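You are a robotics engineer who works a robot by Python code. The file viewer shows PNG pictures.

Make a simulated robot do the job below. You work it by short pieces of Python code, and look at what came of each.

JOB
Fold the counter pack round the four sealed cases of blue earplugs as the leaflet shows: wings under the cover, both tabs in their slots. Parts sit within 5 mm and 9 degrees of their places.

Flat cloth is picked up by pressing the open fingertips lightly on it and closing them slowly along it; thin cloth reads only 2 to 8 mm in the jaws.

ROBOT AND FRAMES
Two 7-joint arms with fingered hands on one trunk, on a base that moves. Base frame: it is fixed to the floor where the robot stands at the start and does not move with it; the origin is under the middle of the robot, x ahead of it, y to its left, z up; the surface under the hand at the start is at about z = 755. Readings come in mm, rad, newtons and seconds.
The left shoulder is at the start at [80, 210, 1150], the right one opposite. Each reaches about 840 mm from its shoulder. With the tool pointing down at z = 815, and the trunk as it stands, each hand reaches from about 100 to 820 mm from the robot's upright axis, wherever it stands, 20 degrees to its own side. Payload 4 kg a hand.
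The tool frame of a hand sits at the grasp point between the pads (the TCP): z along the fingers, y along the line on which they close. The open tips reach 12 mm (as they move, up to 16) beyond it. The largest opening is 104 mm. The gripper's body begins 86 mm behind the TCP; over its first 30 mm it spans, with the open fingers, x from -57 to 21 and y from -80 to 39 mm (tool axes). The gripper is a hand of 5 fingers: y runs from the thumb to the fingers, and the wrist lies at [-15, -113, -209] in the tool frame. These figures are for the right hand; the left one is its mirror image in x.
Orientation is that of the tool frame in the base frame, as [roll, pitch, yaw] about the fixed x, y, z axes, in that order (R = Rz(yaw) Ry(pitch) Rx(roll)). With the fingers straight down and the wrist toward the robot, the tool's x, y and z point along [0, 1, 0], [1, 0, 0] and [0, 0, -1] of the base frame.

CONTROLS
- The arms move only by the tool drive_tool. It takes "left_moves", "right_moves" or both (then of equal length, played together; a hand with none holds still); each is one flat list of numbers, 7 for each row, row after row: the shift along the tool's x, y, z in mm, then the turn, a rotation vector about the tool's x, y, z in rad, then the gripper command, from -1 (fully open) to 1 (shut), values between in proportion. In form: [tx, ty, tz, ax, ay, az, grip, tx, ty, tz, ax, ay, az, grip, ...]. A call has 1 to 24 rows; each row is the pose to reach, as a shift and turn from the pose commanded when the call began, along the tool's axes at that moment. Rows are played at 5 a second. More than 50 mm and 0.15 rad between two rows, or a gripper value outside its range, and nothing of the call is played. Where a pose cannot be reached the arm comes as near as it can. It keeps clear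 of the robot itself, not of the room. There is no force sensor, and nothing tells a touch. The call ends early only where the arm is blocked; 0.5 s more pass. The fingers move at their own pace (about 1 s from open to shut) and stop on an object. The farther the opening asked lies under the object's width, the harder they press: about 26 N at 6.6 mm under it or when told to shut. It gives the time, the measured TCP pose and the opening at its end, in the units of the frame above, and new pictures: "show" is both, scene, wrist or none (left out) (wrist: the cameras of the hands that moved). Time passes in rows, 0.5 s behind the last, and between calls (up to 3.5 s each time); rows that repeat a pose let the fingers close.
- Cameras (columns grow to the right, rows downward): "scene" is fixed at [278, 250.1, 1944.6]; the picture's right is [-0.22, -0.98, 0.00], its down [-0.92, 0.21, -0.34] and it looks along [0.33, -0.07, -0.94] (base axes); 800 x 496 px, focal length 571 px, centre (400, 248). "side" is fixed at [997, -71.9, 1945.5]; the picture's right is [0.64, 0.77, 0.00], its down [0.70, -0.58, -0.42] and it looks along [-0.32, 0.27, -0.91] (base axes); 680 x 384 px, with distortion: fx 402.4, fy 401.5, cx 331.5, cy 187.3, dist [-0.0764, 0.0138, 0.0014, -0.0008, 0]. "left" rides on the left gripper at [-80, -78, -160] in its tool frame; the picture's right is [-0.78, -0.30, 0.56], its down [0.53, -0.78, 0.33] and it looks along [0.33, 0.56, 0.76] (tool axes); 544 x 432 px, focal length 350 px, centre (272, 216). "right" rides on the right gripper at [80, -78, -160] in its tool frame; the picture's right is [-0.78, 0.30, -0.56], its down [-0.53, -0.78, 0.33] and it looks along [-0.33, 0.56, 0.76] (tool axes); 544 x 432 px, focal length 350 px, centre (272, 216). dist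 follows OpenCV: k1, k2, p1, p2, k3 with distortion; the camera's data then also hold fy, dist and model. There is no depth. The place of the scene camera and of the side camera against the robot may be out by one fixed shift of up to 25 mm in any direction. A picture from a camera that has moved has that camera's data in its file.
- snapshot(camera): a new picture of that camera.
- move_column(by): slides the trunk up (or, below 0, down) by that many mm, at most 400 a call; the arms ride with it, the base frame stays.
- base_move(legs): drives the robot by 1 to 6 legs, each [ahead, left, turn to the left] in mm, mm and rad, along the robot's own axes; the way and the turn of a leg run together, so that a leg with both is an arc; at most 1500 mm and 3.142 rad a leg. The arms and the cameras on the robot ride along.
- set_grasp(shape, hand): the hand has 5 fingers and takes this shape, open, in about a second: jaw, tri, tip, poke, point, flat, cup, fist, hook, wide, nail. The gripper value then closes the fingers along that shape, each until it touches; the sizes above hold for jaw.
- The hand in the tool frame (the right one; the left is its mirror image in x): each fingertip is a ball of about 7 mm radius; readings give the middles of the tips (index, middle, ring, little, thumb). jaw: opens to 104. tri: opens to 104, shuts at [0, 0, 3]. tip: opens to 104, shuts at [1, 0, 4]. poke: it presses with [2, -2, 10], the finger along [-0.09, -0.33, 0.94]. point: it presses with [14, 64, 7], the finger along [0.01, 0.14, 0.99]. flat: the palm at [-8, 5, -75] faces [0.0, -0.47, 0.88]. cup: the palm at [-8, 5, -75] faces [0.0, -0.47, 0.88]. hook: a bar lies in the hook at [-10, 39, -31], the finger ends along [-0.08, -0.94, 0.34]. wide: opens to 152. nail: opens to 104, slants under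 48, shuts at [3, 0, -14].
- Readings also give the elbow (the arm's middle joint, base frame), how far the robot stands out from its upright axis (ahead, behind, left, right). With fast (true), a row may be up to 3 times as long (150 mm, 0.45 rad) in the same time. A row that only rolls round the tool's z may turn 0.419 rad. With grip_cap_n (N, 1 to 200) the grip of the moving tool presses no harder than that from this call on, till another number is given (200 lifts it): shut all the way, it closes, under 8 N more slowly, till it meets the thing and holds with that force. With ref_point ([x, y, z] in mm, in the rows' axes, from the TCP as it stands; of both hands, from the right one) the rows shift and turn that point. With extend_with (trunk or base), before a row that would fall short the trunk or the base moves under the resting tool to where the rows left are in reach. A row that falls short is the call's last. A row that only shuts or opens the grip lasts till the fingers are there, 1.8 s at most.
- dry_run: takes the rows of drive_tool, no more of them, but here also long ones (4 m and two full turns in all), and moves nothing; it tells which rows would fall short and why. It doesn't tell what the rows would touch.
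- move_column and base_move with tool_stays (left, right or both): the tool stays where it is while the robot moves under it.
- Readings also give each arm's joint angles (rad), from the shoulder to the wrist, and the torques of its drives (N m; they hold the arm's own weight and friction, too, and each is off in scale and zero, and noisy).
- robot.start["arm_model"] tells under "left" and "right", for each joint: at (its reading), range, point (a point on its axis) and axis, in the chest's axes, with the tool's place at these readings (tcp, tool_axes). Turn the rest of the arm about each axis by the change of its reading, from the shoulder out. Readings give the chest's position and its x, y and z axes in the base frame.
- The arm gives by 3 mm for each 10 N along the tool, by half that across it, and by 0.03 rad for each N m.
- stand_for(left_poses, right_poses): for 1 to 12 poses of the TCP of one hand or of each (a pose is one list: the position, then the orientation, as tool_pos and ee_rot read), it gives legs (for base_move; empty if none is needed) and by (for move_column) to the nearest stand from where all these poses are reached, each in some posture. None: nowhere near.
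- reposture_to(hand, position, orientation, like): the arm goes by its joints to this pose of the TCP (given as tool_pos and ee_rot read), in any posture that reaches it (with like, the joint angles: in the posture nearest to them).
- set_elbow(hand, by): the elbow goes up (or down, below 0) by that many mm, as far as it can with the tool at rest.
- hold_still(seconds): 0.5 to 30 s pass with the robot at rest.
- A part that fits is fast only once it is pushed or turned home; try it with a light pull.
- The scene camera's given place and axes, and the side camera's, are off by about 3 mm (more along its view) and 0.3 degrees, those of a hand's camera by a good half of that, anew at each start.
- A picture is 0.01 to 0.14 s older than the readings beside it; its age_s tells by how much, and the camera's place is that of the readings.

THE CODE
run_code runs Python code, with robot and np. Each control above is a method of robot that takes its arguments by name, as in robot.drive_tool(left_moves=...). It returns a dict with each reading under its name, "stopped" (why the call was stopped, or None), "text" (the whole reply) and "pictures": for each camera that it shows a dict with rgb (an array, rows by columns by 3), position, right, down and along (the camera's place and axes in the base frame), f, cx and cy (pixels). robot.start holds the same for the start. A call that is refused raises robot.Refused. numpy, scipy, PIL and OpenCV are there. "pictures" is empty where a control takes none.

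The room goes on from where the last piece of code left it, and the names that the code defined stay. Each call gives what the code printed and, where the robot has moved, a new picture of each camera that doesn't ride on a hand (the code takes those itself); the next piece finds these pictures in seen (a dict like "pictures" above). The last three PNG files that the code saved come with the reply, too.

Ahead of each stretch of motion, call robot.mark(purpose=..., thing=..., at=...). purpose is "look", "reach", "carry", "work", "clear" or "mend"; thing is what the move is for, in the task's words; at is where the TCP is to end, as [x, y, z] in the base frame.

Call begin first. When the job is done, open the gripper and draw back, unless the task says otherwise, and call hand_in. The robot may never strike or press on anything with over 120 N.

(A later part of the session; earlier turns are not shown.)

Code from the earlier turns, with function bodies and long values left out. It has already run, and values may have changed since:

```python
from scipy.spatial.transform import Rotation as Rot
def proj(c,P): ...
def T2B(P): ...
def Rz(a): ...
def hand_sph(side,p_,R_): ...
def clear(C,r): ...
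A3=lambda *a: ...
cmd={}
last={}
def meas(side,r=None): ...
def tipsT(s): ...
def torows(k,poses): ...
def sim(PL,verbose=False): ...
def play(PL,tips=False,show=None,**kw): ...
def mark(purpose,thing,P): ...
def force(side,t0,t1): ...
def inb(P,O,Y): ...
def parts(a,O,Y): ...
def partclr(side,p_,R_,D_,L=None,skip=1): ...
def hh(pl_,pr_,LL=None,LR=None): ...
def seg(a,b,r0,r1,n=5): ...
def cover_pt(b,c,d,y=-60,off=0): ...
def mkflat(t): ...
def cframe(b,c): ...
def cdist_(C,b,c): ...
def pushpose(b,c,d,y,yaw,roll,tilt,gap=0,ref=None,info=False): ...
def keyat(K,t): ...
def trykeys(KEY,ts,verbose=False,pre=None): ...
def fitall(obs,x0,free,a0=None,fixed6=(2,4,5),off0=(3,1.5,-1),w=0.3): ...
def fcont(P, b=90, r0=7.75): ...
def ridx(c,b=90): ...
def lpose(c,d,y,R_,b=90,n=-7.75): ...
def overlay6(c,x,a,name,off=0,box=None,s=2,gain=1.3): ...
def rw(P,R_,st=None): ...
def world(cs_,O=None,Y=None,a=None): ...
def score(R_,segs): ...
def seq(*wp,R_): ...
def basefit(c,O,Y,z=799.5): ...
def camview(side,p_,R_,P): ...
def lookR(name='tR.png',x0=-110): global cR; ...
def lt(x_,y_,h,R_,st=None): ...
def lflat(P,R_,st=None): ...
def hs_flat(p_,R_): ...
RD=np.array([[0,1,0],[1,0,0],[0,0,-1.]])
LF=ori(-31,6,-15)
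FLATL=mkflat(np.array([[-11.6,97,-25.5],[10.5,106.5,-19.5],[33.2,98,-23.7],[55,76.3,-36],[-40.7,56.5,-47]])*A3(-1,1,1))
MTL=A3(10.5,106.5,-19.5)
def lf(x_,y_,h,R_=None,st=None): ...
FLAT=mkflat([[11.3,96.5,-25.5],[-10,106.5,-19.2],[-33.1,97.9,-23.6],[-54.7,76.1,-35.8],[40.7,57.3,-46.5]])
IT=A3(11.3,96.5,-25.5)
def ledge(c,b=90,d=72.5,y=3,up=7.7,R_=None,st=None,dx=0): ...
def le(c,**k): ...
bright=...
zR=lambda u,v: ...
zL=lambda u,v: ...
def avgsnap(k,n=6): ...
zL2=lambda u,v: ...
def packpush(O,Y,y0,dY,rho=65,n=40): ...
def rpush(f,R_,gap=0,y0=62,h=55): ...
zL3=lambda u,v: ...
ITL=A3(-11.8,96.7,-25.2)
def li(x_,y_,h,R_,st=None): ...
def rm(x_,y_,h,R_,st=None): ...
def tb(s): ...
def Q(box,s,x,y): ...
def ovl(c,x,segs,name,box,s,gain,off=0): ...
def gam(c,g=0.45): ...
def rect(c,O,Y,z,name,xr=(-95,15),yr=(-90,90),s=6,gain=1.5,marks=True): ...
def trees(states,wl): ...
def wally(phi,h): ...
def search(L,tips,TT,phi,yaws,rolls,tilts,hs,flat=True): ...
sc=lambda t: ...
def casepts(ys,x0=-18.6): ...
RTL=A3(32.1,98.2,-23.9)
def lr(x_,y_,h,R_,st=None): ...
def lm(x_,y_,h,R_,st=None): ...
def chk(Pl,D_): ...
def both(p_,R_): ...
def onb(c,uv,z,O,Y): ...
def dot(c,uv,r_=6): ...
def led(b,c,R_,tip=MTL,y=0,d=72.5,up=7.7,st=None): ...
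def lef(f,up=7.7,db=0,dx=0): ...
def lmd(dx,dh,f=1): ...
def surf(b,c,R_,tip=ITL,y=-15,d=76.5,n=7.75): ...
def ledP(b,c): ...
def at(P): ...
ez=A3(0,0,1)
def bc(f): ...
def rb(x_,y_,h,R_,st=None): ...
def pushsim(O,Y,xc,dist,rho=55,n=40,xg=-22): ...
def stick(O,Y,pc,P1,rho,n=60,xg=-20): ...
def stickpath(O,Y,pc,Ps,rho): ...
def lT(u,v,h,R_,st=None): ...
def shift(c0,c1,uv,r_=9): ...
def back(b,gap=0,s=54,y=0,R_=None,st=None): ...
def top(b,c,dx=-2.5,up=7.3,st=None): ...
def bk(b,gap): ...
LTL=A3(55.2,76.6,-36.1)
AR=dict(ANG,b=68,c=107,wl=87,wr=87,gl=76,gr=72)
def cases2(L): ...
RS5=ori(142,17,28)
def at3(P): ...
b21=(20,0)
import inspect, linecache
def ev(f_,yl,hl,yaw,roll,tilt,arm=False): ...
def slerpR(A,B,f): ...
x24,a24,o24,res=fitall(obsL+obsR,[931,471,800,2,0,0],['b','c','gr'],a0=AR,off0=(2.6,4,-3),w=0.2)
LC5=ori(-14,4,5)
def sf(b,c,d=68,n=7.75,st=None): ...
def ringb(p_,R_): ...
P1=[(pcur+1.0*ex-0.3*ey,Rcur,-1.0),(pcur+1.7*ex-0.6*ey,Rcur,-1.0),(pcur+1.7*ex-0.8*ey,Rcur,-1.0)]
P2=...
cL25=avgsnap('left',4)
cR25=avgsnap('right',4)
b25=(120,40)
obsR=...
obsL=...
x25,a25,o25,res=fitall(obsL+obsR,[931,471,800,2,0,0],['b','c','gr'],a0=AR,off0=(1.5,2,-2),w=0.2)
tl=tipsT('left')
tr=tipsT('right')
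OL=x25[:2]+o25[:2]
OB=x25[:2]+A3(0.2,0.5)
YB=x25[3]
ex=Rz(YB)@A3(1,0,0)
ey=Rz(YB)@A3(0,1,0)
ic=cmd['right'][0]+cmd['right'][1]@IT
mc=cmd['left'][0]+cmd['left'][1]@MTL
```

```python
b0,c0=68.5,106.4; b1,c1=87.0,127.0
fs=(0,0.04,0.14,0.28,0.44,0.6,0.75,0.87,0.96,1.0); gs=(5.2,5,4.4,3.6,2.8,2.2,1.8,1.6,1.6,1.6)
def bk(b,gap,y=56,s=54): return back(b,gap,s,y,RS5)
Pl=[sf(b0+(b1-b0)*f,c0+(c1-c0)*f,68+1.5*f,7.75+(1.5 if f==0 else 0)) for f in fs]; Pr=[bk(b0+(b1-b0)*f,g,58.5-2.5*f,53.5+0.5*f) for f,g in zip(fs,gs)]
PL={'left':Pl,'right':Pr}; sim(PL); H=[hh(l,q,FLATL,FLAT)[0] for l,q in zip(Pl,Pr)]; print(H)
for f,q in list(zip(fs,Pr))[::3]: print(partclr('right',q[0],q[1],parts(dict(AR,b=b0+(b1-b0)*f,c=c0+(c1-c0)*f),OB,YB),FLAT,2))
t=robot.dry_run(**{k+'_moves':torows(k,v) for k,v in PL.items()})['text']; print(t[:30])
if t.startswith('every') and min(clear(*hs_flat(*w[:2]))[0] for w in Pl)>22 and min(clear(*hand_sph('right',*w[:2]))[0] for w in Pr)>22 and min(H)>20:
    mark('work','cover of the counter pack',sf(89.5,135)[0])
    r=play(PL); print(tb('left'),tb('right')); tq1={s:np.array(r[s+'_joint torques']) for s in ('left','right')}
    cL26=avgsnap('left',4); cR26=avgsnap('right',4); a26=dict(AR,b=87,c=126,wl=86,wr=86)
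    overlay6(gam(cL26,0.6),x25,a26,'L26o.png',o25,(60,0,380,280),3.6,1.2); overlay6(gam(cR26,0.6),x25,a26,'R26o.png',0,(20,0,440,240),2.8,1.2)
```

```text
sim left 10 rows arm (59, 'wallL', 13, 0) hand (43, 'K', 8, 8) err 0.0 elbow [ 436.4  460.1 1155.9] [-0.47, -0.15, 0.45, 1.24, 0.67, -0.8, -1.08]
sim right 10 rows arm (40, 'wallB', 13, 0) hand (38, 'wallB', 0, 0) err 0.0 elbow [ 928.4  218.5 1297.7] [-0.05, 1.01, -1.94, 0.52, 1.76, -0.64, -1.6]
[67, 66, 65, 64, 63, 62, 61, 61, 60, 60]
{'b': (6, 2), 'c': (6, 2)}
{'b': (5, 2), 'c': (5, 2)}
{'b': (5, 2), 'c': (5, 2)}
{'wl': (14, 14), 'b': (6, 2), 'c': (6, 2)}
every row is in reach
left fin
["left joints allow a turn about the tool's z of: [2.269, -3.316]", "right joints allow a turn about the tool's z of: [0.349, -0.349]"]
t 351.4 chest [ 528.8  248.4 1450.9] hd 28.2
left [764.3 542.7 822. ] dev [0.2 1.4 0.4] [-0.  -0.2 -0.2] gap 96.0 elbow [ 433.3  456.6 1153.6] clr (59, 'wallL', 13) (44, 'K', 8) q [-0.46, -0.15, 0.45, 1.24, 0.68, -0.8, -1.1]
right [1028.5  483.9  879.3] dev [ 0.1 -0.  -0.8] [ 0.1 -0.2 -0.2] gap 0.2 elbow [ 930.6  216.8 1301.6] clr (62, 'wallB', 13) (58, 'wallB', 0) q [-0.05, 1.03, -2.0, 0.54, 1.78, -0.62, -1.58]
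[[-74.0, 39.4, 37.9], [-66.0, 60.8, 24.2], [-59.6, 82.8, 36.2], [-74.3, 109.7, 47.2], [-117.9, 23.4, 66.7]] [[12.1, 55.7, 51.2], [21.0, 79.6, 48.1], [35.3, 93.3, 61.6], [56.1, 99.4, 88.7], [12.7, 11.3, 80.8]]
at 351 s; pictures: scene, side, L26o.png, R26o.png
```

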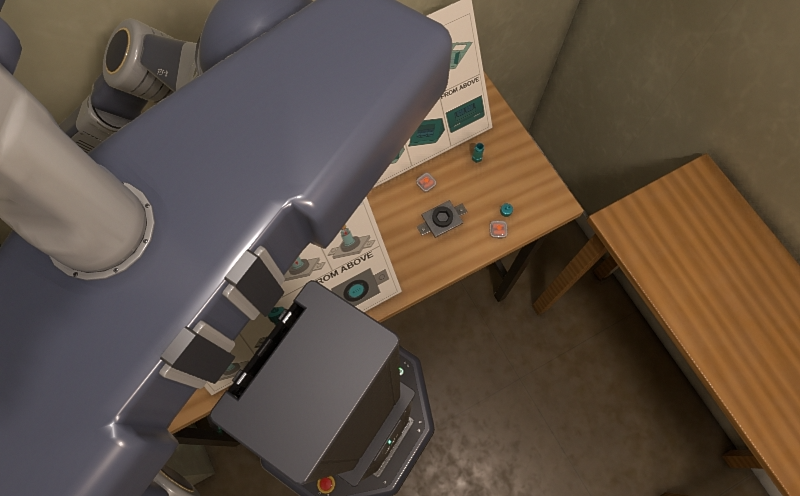

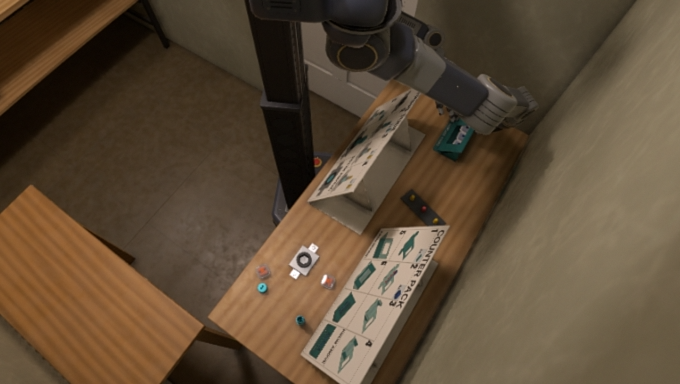

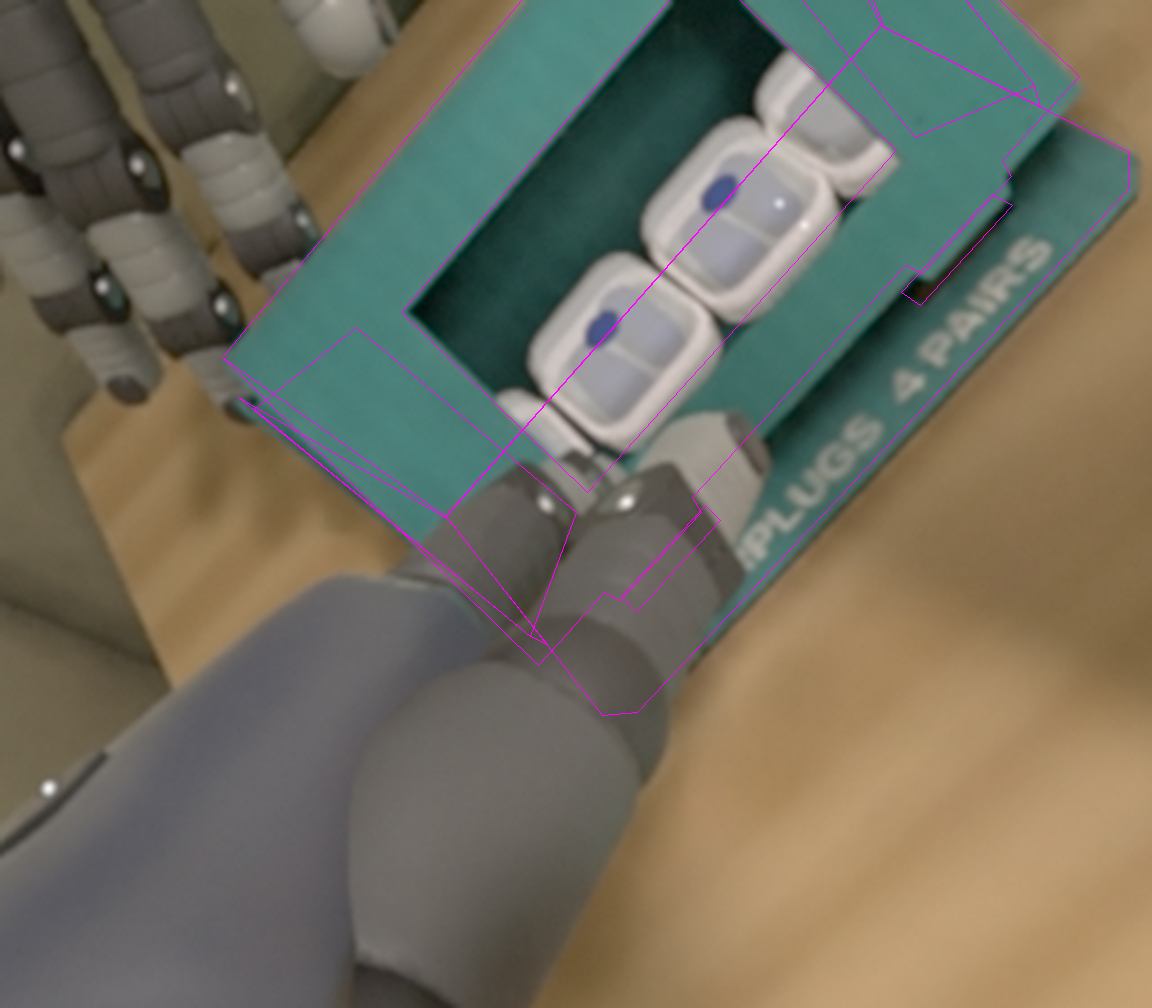

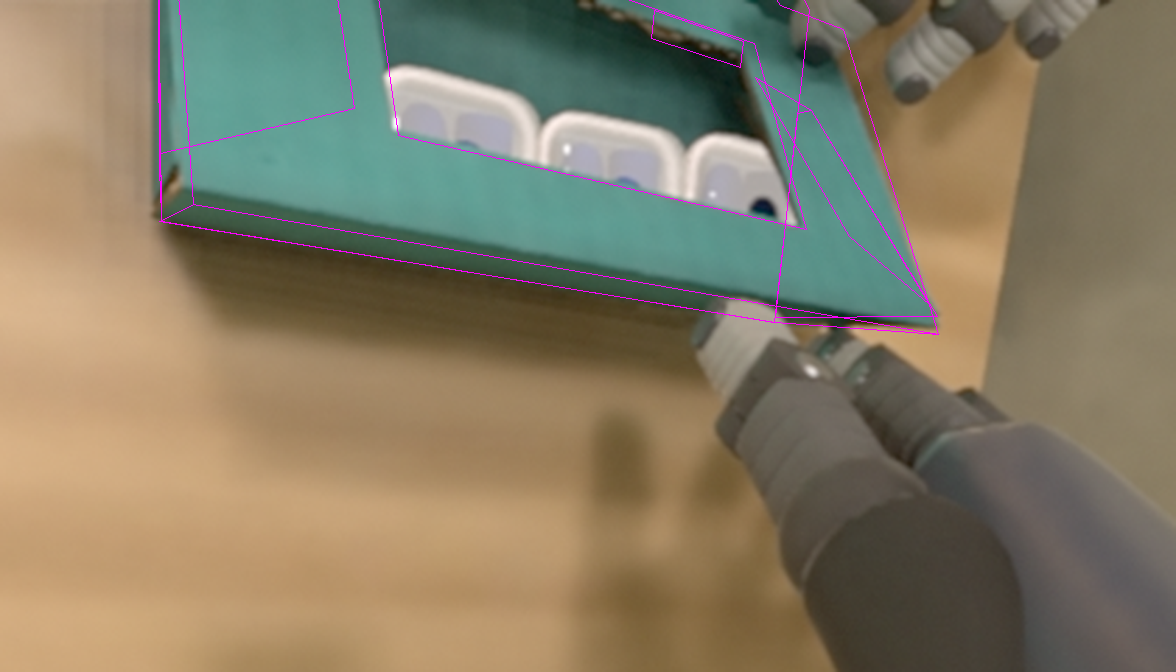

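```python
print(np.array(last['r']['left_fingertips']).tolist())
b26=(60,0)
obsR=[('R',cR26,k,Q(b21,2.8,*v)) for k,v in dict(tR=(191,190),tL=(934,322),wnR=(398,132),wnL=(799,224),hR=(163,221)).items()]
obsL=[('L',cL26,k,Q(b26,3.6,*v)) for k,v in dict(tL=(222,362),wnL=(408,312),wfR=(899,157),cR=(1081,92),bFR1=(1137,197),bFR2=(1139,158),sRfl=(920,305)).items()]
x26,a26,o26,res=fitall(obsL+obsR,[931,471,800,2,0,0],['b','c'],a0=a26,off0=(1.7,3,-2.5),w=0.2); print(x26,a26,o26,res)
print(fitall(obsL+obsR,[931,471,800,2,0,0],['b','c'],a0=a26,fixed6=(),off0=(1.7,3,-2.5),w=0.2))
bright(gam(cL26,0.7),'L26z.png',(160,90,300,190),8,1.2); bright(gam(cR26,0.7),'R26z.png',(270,0,420,90),8,1.2); bright(gam(cL25,0.7),'L25z.png',(160,90,300,190),8,1.2)
```

```text
[[-12.0, 96.3, -23.3], [11.7, 99.1, -11.4], [33.7, 98.1, -24.9], [54.8, 75.7, -35.6], [-41.3, 56.2, -46.9]]
[931.  470.9 800.    2.    0.    0. ] {'wl': 86, 'gl': 76, 'wr': 86, 'gr': 72, 'b': 87.9, 'c': 129.0} [ 0.6  3.5 -1.7] [0.3 1.6 1.5 0.2 2.3 2.1 1.2 0.8 2.  1.3 1.2 1.8]
(array([931.2, 471.5, 798.3,   2.1,   0.1,  -2.3]), {'wl': 86, 'gl': 76, 'wr': 86, 'gr': 72, 'b': 86.3, 'c': 129.4}, array([1.5, 2.5, 0.4]), array([1.4, 0.7, 1.1, 0.3, 0.5, 0.9, 2.1, 1.4, 0.5, 1.3, 0.1, 0.5]))
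at 351 s; pictures: L26z.png, R26z.png, L25z.png
```

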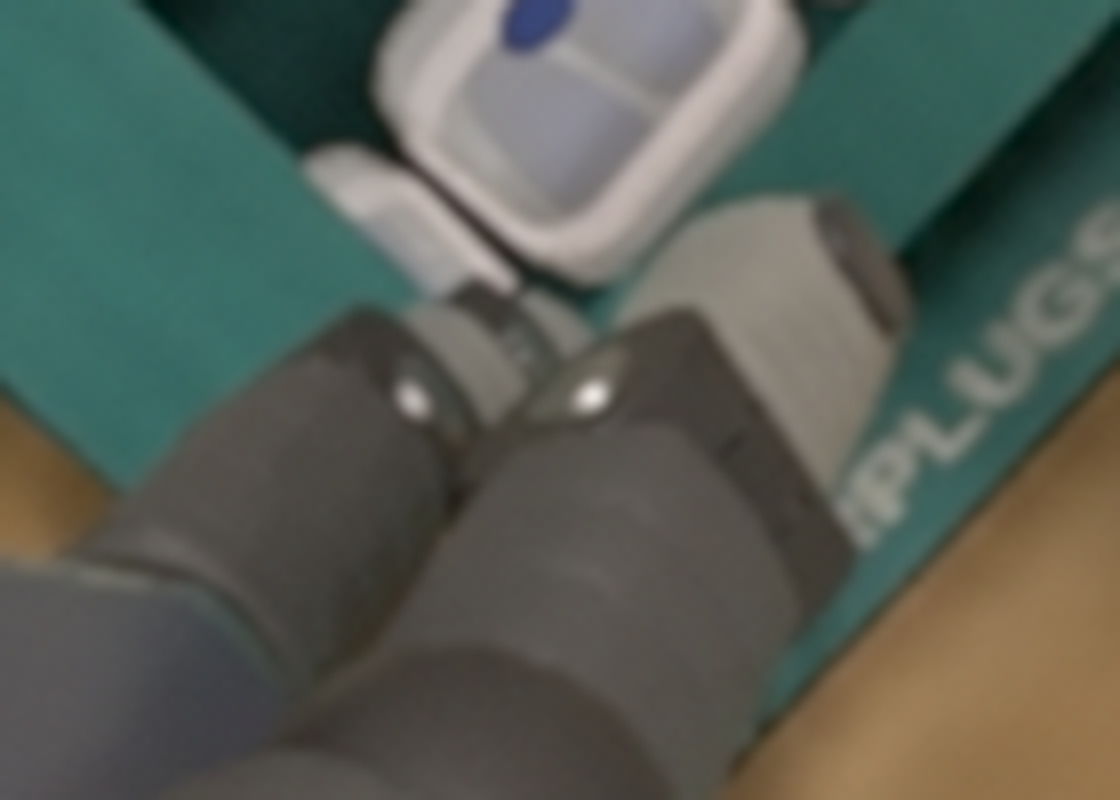

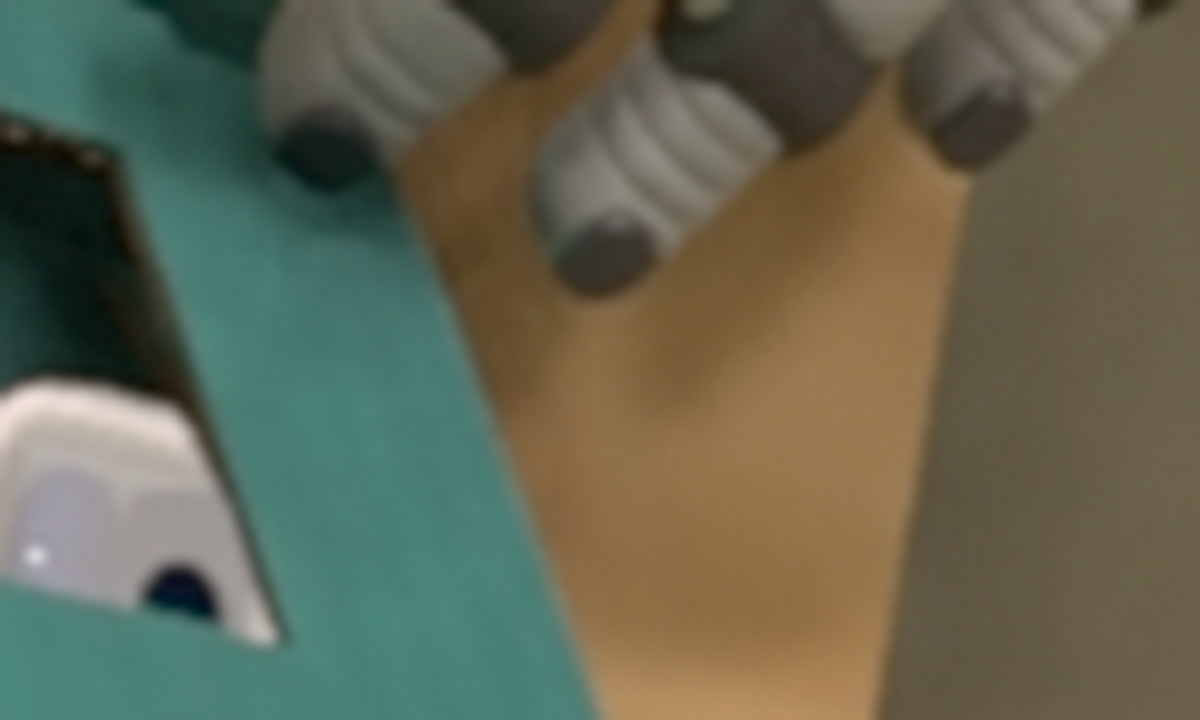

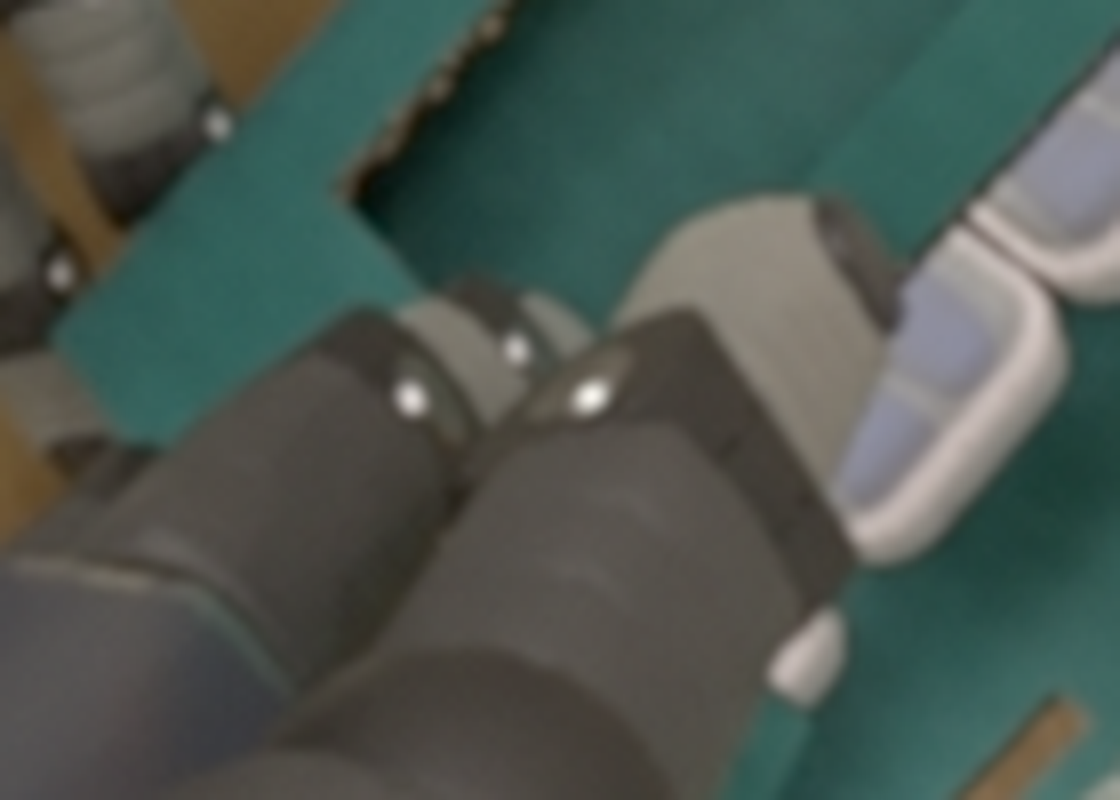

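```python
pm,Rm=meas('left'); tl=tipsT('left'); nom=np.array([pm+Rm@v for v in (ITL,MTL,RTL,LTL)])
f_=lambda P:np.round((proj(cR26,T2B(P))-A3(270,0)+0.5)*8)
print('read',f_(tl[:4]).tolist()); print('nom ',f_(nom).tolist())
print('px/mm along x,y,z',[(f_(nom[1:2]+v*5)-f_(nom[1:2]))[0]/5 for v in (ex,ey,ez)])
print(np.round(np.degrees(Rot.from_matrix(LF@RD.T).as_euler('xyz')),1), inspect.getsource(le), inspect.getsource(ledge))
print(last['r']['left_joint torques'], last['r']['left_finger_gap'])
print(last['r']['text'])
```

```text
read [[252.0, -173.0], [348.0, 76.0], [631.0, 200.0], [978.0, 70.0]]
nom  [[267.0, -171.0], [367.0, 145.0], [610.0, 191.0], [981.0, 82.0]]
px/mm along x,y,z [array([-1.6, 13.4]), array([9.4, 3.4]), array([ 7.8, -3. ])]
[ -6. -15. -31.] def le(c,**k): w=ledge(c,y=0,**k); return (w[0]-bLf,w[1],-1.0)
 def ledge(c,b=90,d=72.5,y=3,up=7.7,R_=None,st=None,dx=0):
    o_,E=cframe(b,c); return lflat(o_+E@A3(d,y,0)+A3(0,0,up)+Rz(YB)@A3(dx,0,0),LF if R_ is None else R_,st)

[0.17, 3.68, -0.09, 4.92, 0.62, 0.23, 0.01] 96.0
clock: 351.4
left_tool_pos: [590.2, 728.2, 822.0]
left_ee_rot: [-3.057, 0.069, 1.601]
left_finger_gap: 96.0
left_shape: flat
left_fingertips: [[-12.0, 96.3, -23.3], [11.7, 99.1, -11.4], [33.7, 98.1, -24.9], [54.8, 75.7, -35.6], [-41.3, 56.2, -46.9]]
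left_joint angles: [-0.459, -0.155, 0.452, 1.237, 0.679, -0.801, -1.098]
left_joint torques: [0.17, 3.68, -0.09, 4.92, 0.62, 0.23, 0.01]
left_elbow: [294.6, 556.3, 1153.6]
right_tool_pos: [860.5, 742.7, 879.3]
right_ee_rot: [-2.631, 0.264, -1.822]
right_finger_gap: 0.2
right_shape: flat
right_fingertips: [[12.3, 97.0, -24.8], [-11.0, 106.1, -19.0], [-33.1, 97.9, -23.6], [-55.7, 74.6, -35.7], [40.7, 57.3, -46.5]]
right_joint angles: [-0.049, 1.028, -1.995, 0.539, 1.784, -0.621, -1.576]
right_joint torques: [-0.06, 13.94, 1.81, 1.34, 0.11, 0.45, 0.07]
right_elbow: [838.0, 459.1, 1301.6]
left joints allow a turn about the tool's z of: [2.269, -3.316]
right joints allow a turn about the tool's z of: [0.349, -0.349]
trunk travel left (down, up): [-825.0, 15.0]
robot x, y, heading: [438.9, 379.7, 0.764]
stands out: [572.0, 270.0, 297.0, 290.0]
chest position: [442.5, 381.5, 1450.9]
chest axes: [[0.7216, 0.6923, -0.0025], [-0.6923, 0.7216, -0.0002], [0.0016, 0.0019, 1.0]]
at 351 s; pictures: none, as the robot has not moved
```

```python
OB=x26[:2]+A3(0.2,0.5); pL=cmd['left'][0].copy()
def nrm(s): s=np.radians(s); return -np.sin(s)*ex+np.cos(s)*ez
def dsl(s): s=np.radians(s); return -np.cos(s)*ex-np.sin(s)*ez
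dv=-6*nrm(39)+1.0*dsl(39)
Pl=[(pL+dv*f,LC5,-1.0) for f in (0.15,0.42,0.72,0.92,1.0)]
t=robot.dry_run(left_moves=torows('left',Pl))['text']; print(t[:30])
if t.startswith('every'):
    mark('work','cover of the counter pack',pL+dv*2)
    r=play({'left':Pl}); print(tb('left'),tb('right')[0],r['left_fingertips'][1],r['right_fingertips'][0]); print('force',force('left',tq1['left'],r['left_joint torques']))
    cL27=avgsnap('left',4); cR27=avgsnap('right',4); a27=dict(AR,b=87.9,c=133.5,wl=85,wr=85)
    overlay6(gam(cL27,0.6),x26,a27,'L27o.png',o26,(80,0,400,240),3.6,1.2); overlay6(gam(cR27,0.6),x26,a27,'R27o.png',0,(20,0,440,200),2.8,1.2)
    bright(gam(cL27,0.6),'L27z.png',(270,0,400,100),9,1.3)
```

```text
every row is in reach
left fin
["left joints allow a turn about the tool's z of: [2.094, -0.349]"]
t 352.9 chest [ 528.4  248.6 1451. ] hd 28.2
left [765.9 541.2 814.8] dev [-1.1 -0.2 -1.5] [ 0.1 -0.1 -0. ] gap 96.0 elbow [ 440.1  461.3 1156.6] clr (60, 'wallL', 13) (39, 'K', 8) q [-0.46, -0.14, 0.45, 1.21, 0.68, -0.79, -1.1]
[[-71.4, 38.4, 30.5], [-54.1, 57.0, 27.0], [-57.2, 81.9, 28.8], [-71.9, 108.7, 39.9], [-115.3, 22.2, 59.4]] [14.9, 56.5, 51.9] [10.8, 108.1, -22.4] [11.5, 94.6, -23.7]
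force [-0.4 -0.3  0.6]
at 353 s; pictures: scene, side, L27o.png, R27o.png, L27z.png
```

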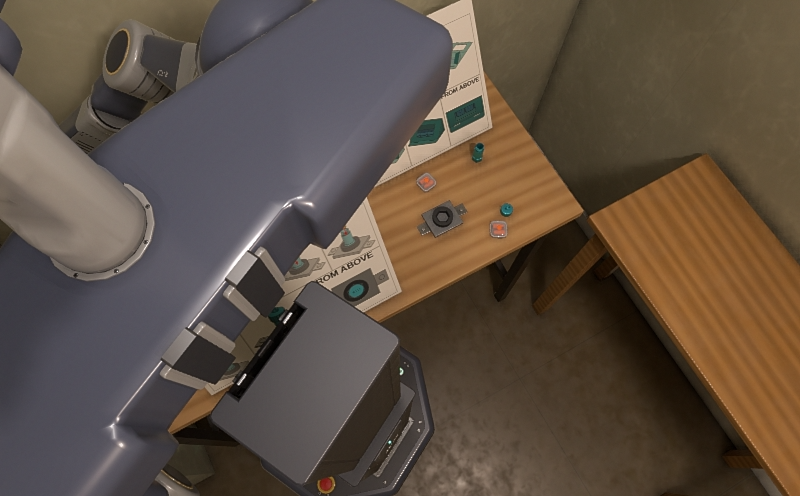

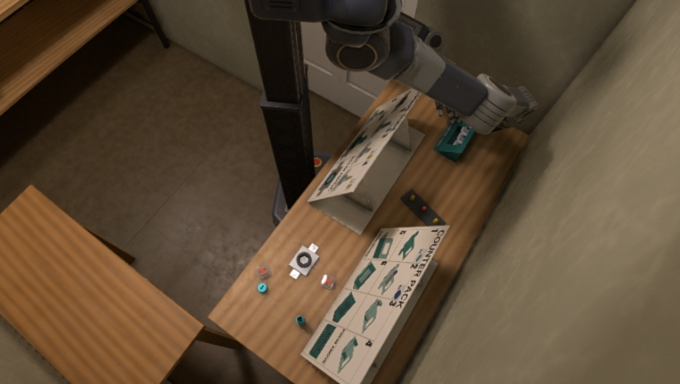

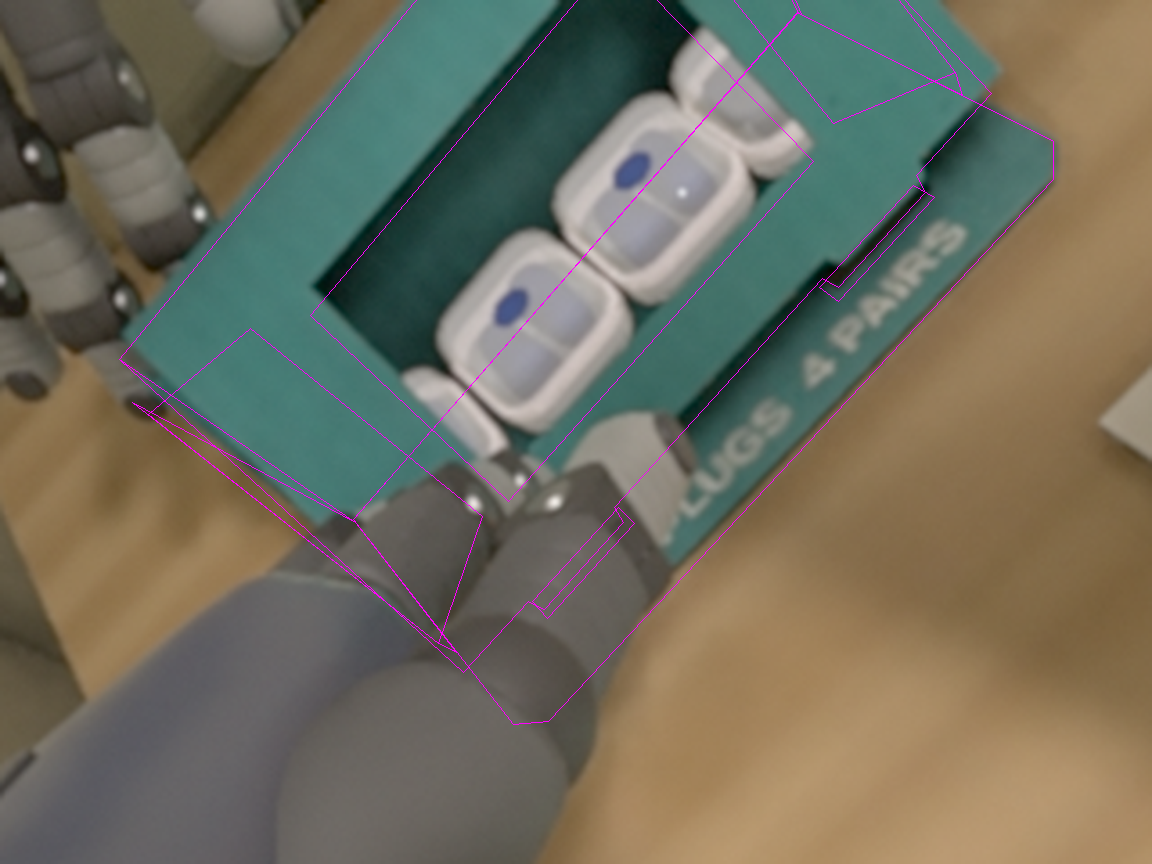

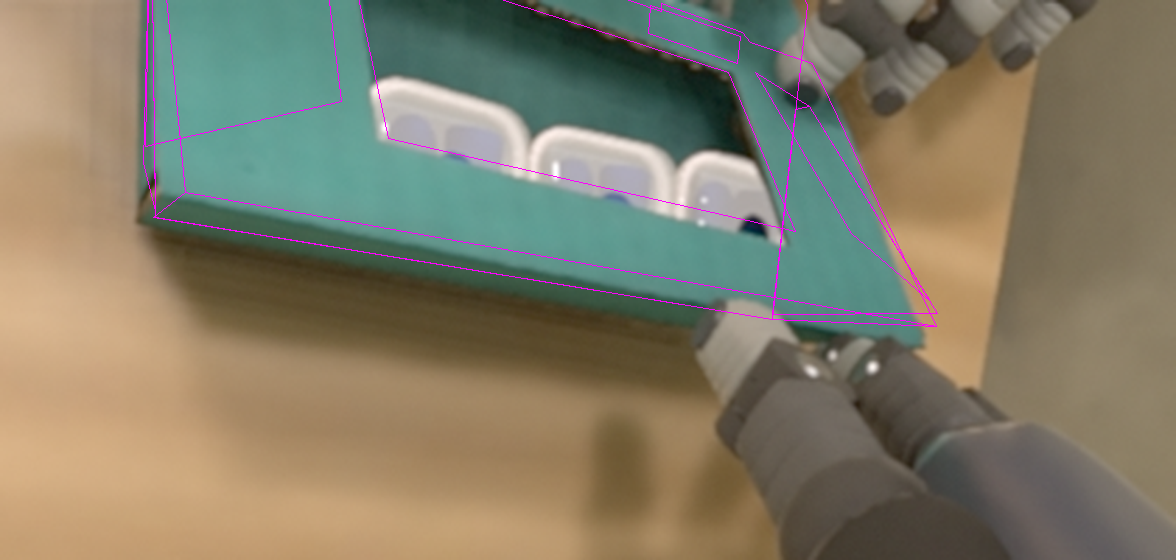

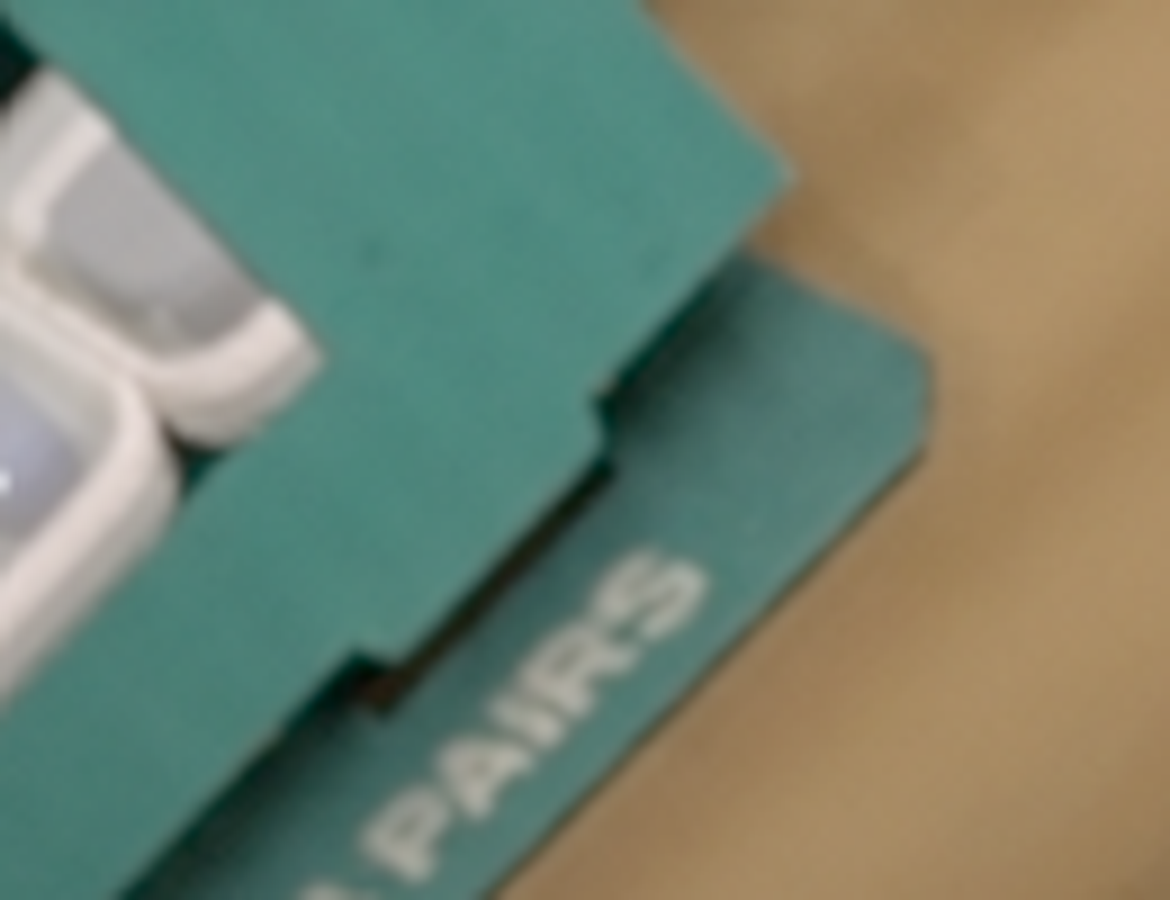

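```python
b27=(80,0); bz=(270,0)
obsR=[('R',cR27,k,Q(b21,2.8,*v)) for k,v in dict(tR=(160,188),tL=(926,344),wnR=(384,138),wnL=(786,243),wfL=(727,75),hR=(142,221)).items()]
obsL=[('L',cL27,k,Q(b27,3.6,*v)) for k,v in dict(tL=(121,338),wnL=(314,288)).items()]+[('L',cL27,k,Q(bz,9,*v)) for k,v in dict(wfR=(326,362),cR=(797,178),bFR1=(930,440),bFR2=(933,355),sRfl=(380,716),sRfr=(617,472)).items()]
x27,a27,o27,res=fitall(obsL+obsR,[932,470,800,1,0,0],['b','c'],a0=a27,off0=(1,3,-2),w=0.2); print(x27,a27,o27,res)
x27t,a27t,o27t,res=fitall(obsL+obsR,[932,470,800,1,0,0],['b','c'],a0=a27,fixed6=(),off0=(1,3,-2),w=0.2); print(x27t,a27t,o27t,res)
print(fitall(obsR,[932,470,800,1,0,0],['b','c'],a0=a27)); print(fitall(obsL,[932,470,800,1,0,0],['b','c'],a0=a27,off0=(1,3,-2),w=1))
overlay6(gam(cL27,0.6),x27,a27,'L27o.png',o27,(80,0,400,240),3.6,1.2); overlay6(gam(cR27,0.6),x27,a27,'R27o.png',0,(20,0,440,200),2.8,1.2)
```

```text
[934.  468.3 800.    0.4   0.    0. ] {'wl': 85, 'gl': 76, 'wr': 85, 'gr': 72, 'b': 88.6, 'c': 130.2} [ 0.2  2.9 -1.1] [0.9 2.  1.  2.1 1.1 2.3 1.  1.2 2.  0.6 2.9 0.7 1.  1.1]
[934.3 468.3 799.9   0.5  -0.   -1.5] {'wl': 85, 'gl': 76, 'wr': 85, 'gr': 72, 'b': 87.4, 'c': 130.2} [ 1.   2.4 -0.9] [1.7 1.4 1.  1.4 0.5 1.4 1.4 1.3 2.2 0.5 2.8 0.6 0.7 1. ]
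(array([934.2, 468.3, 800. ,   0.5,   0. ,   0. ]), {'wl': 85, 'gl': 76, 'wr': 85, 'gr': 72, 'b': 88.9, 'c': 130.5}, array([ 3. ,  1.5, -1. ]), array([2.1, 0.4, 2.9, 0.6, 0.8, 0.9]))
(array([933.6, 468.1, 800. ,   0.3,   0. ,   0. ]), {'wl': 85, 'gl': 76, 'wr': 85, 'gr': 72, 'b': 87.8, 'c': 128.8}, array([ 1. ,  3. , -1.8]), array([1.3, 1.9, 1.1, 0.6, 0.7, 1.5, 1.6, 1.2]))
at 353 s; pictures: L27o.png, R27o.png
```

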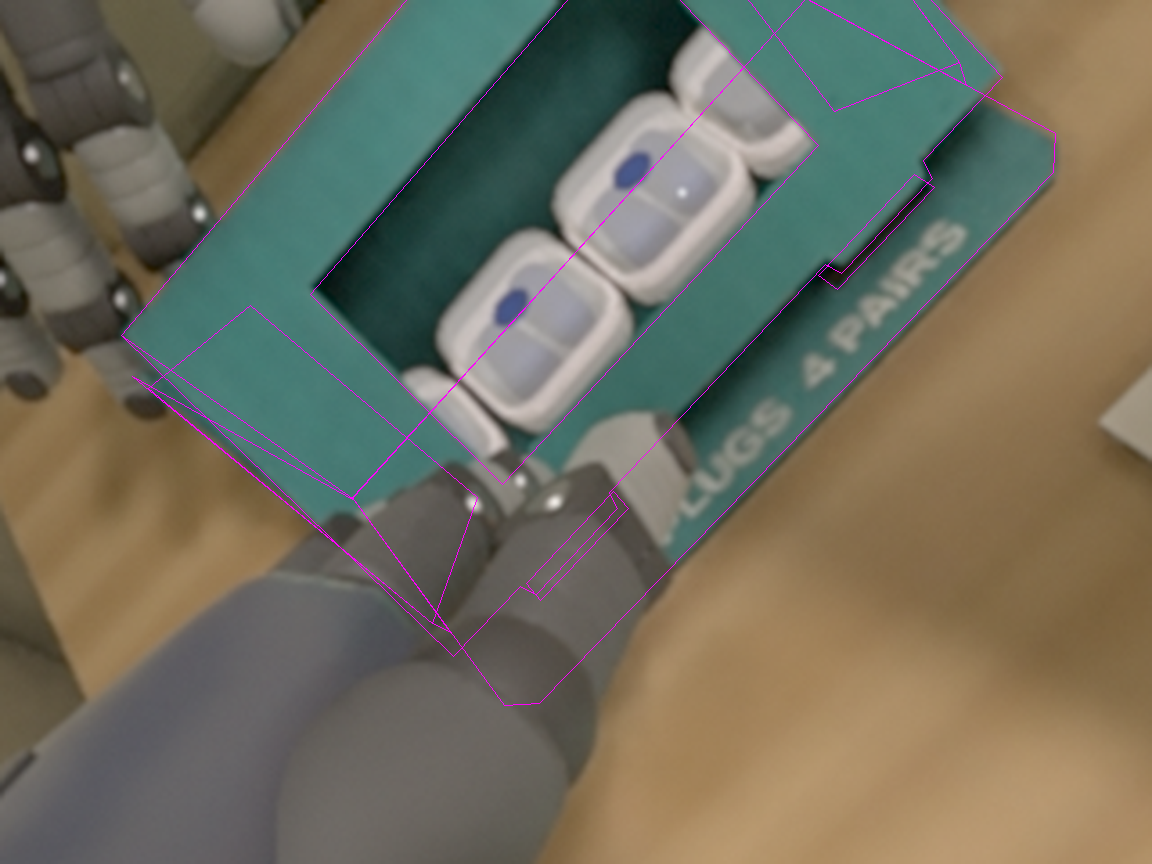

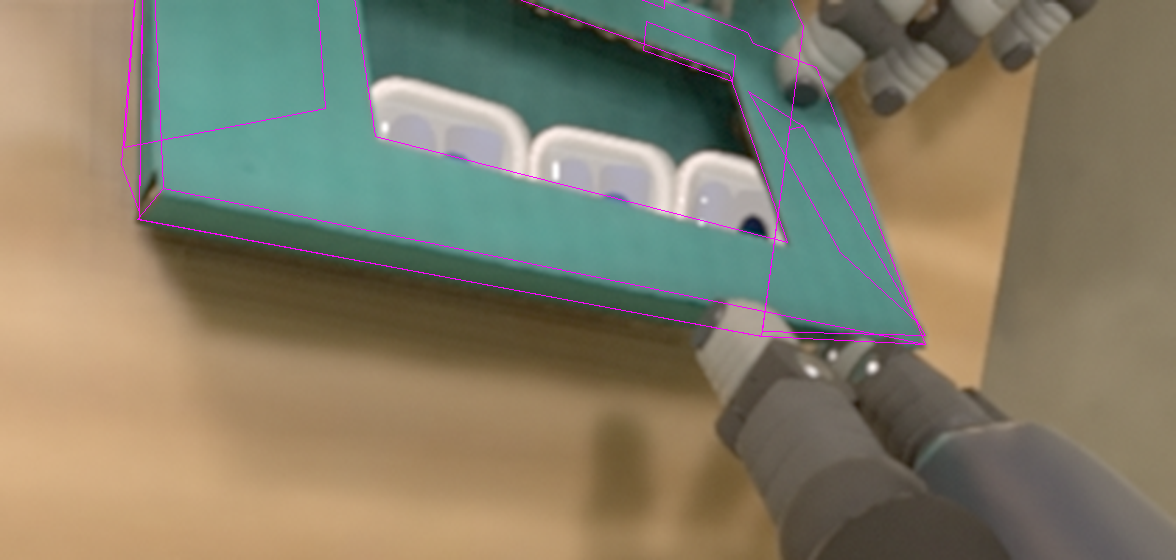

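```python
OB=x27[:2].copy(); YB=x27[3]; ex=Rz(YB)@A3(1,0,0); ey=Rz(YB)@A3(0,1,0); print(tb('left')[:3],tb('right')[:2])
pL=cmd['left'][0].copy(); pR=cmd['right'][0].copy()
dv=-7.5*nrm(42)+0.7*dsl(42); fs=(0.12,0.35,0.6,0.82,0.95,1.0)
PL={'left':[(pL+dv*f,LC5,-1.0) for f in fs],'right':[(pR+1.0*ex*f,RS5,-1.0) for f in fs]}
t=robot.dry_run(**{k+'_moves':torows(k,v) for k,v in PL.items()})['text']; print(t[:30],clear(*hs_flat(*PL['left'][-1][:2])))
if t.startswith('every'):
    mark('work','tabs of the counter pack',pL+dv)
    r=play(PL); print(tb('left')[:3],tb('right')[0],r['left_fingertips'][1],r['right_fingertips'][0]); print('force',force('left',tq1['left'],r['left_joint torques']))
    cL28=avgsnap('left',4); cR28=avgsnap('right',4); a28=dict(AR,b=88,c=135.5,wl=85,wr=85,gl=90,gr=90)
    overlay6(gam(cL28,0.6),x27,a28,'L28o.png',o27,(80,0,400,240),3.6,1.2); overlay6(gam(cR28,0.6),x27,a28,'R28o.png',0,(20,0,440,200),2.8,1.2)
    bright(gam(cL28,0.6),'L28z.png',(260,0,390,100),9,1.3)
```

```text
[[-75.2, 39.6, 30.5], [-58.4, 58.7, 27.0], [-62.2, 83.5, 28.8]] [[10.6, 60.0, 51.9], [16.1, 84.9, 48.5]]
every row is in reach
left fin (36, 'K', 8)
["left joints allow a turn about the tool's z of: [1.92, -0.349]", "right joints allow a turn about the tool's z of: [0.349, -0.349]"]
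t 355.2 chest [ 528.4  248.6 1451. ] hd 28.2
left [770.3 542.3 811.7] dev [-1.2  0.9  1.4] [ 0.1 -0.1 -0. ] gap 96.0 elbow [ 445.9  458.1 1156.6] clr (60, 'wallL', 13) (37, 'K', 8) q [-0.46, -0.12, 0.45, 1.18, 0.67, -0.78, -1.11]
right [1028.3  485.3  879.9] dev [-1.1  1.3 -0.2] [ 0.  -0.4 -0.1] gap 0.1 elbow [ 927.8  220.1 1303.9] clr (63, 'wallB', 13) (59, 'wallB', 0) q [-0.05, 1.03, -1.99, 0.54, 1.78, -0.62, -1.58]
[[-70.8, 40.7, 27.4], [-54.5, 59.8, 22.9], [-57.8, 84.6, 25.7]] [9.0, 60.5, 51.2] [10.7, 107.7, -21.3] [12.2, 96.6, -24.2]
force [-0.1 -0.1  0.7]
at 355 s; pictures: scene, side, L28o.png, R28o.png, L28z.png
```

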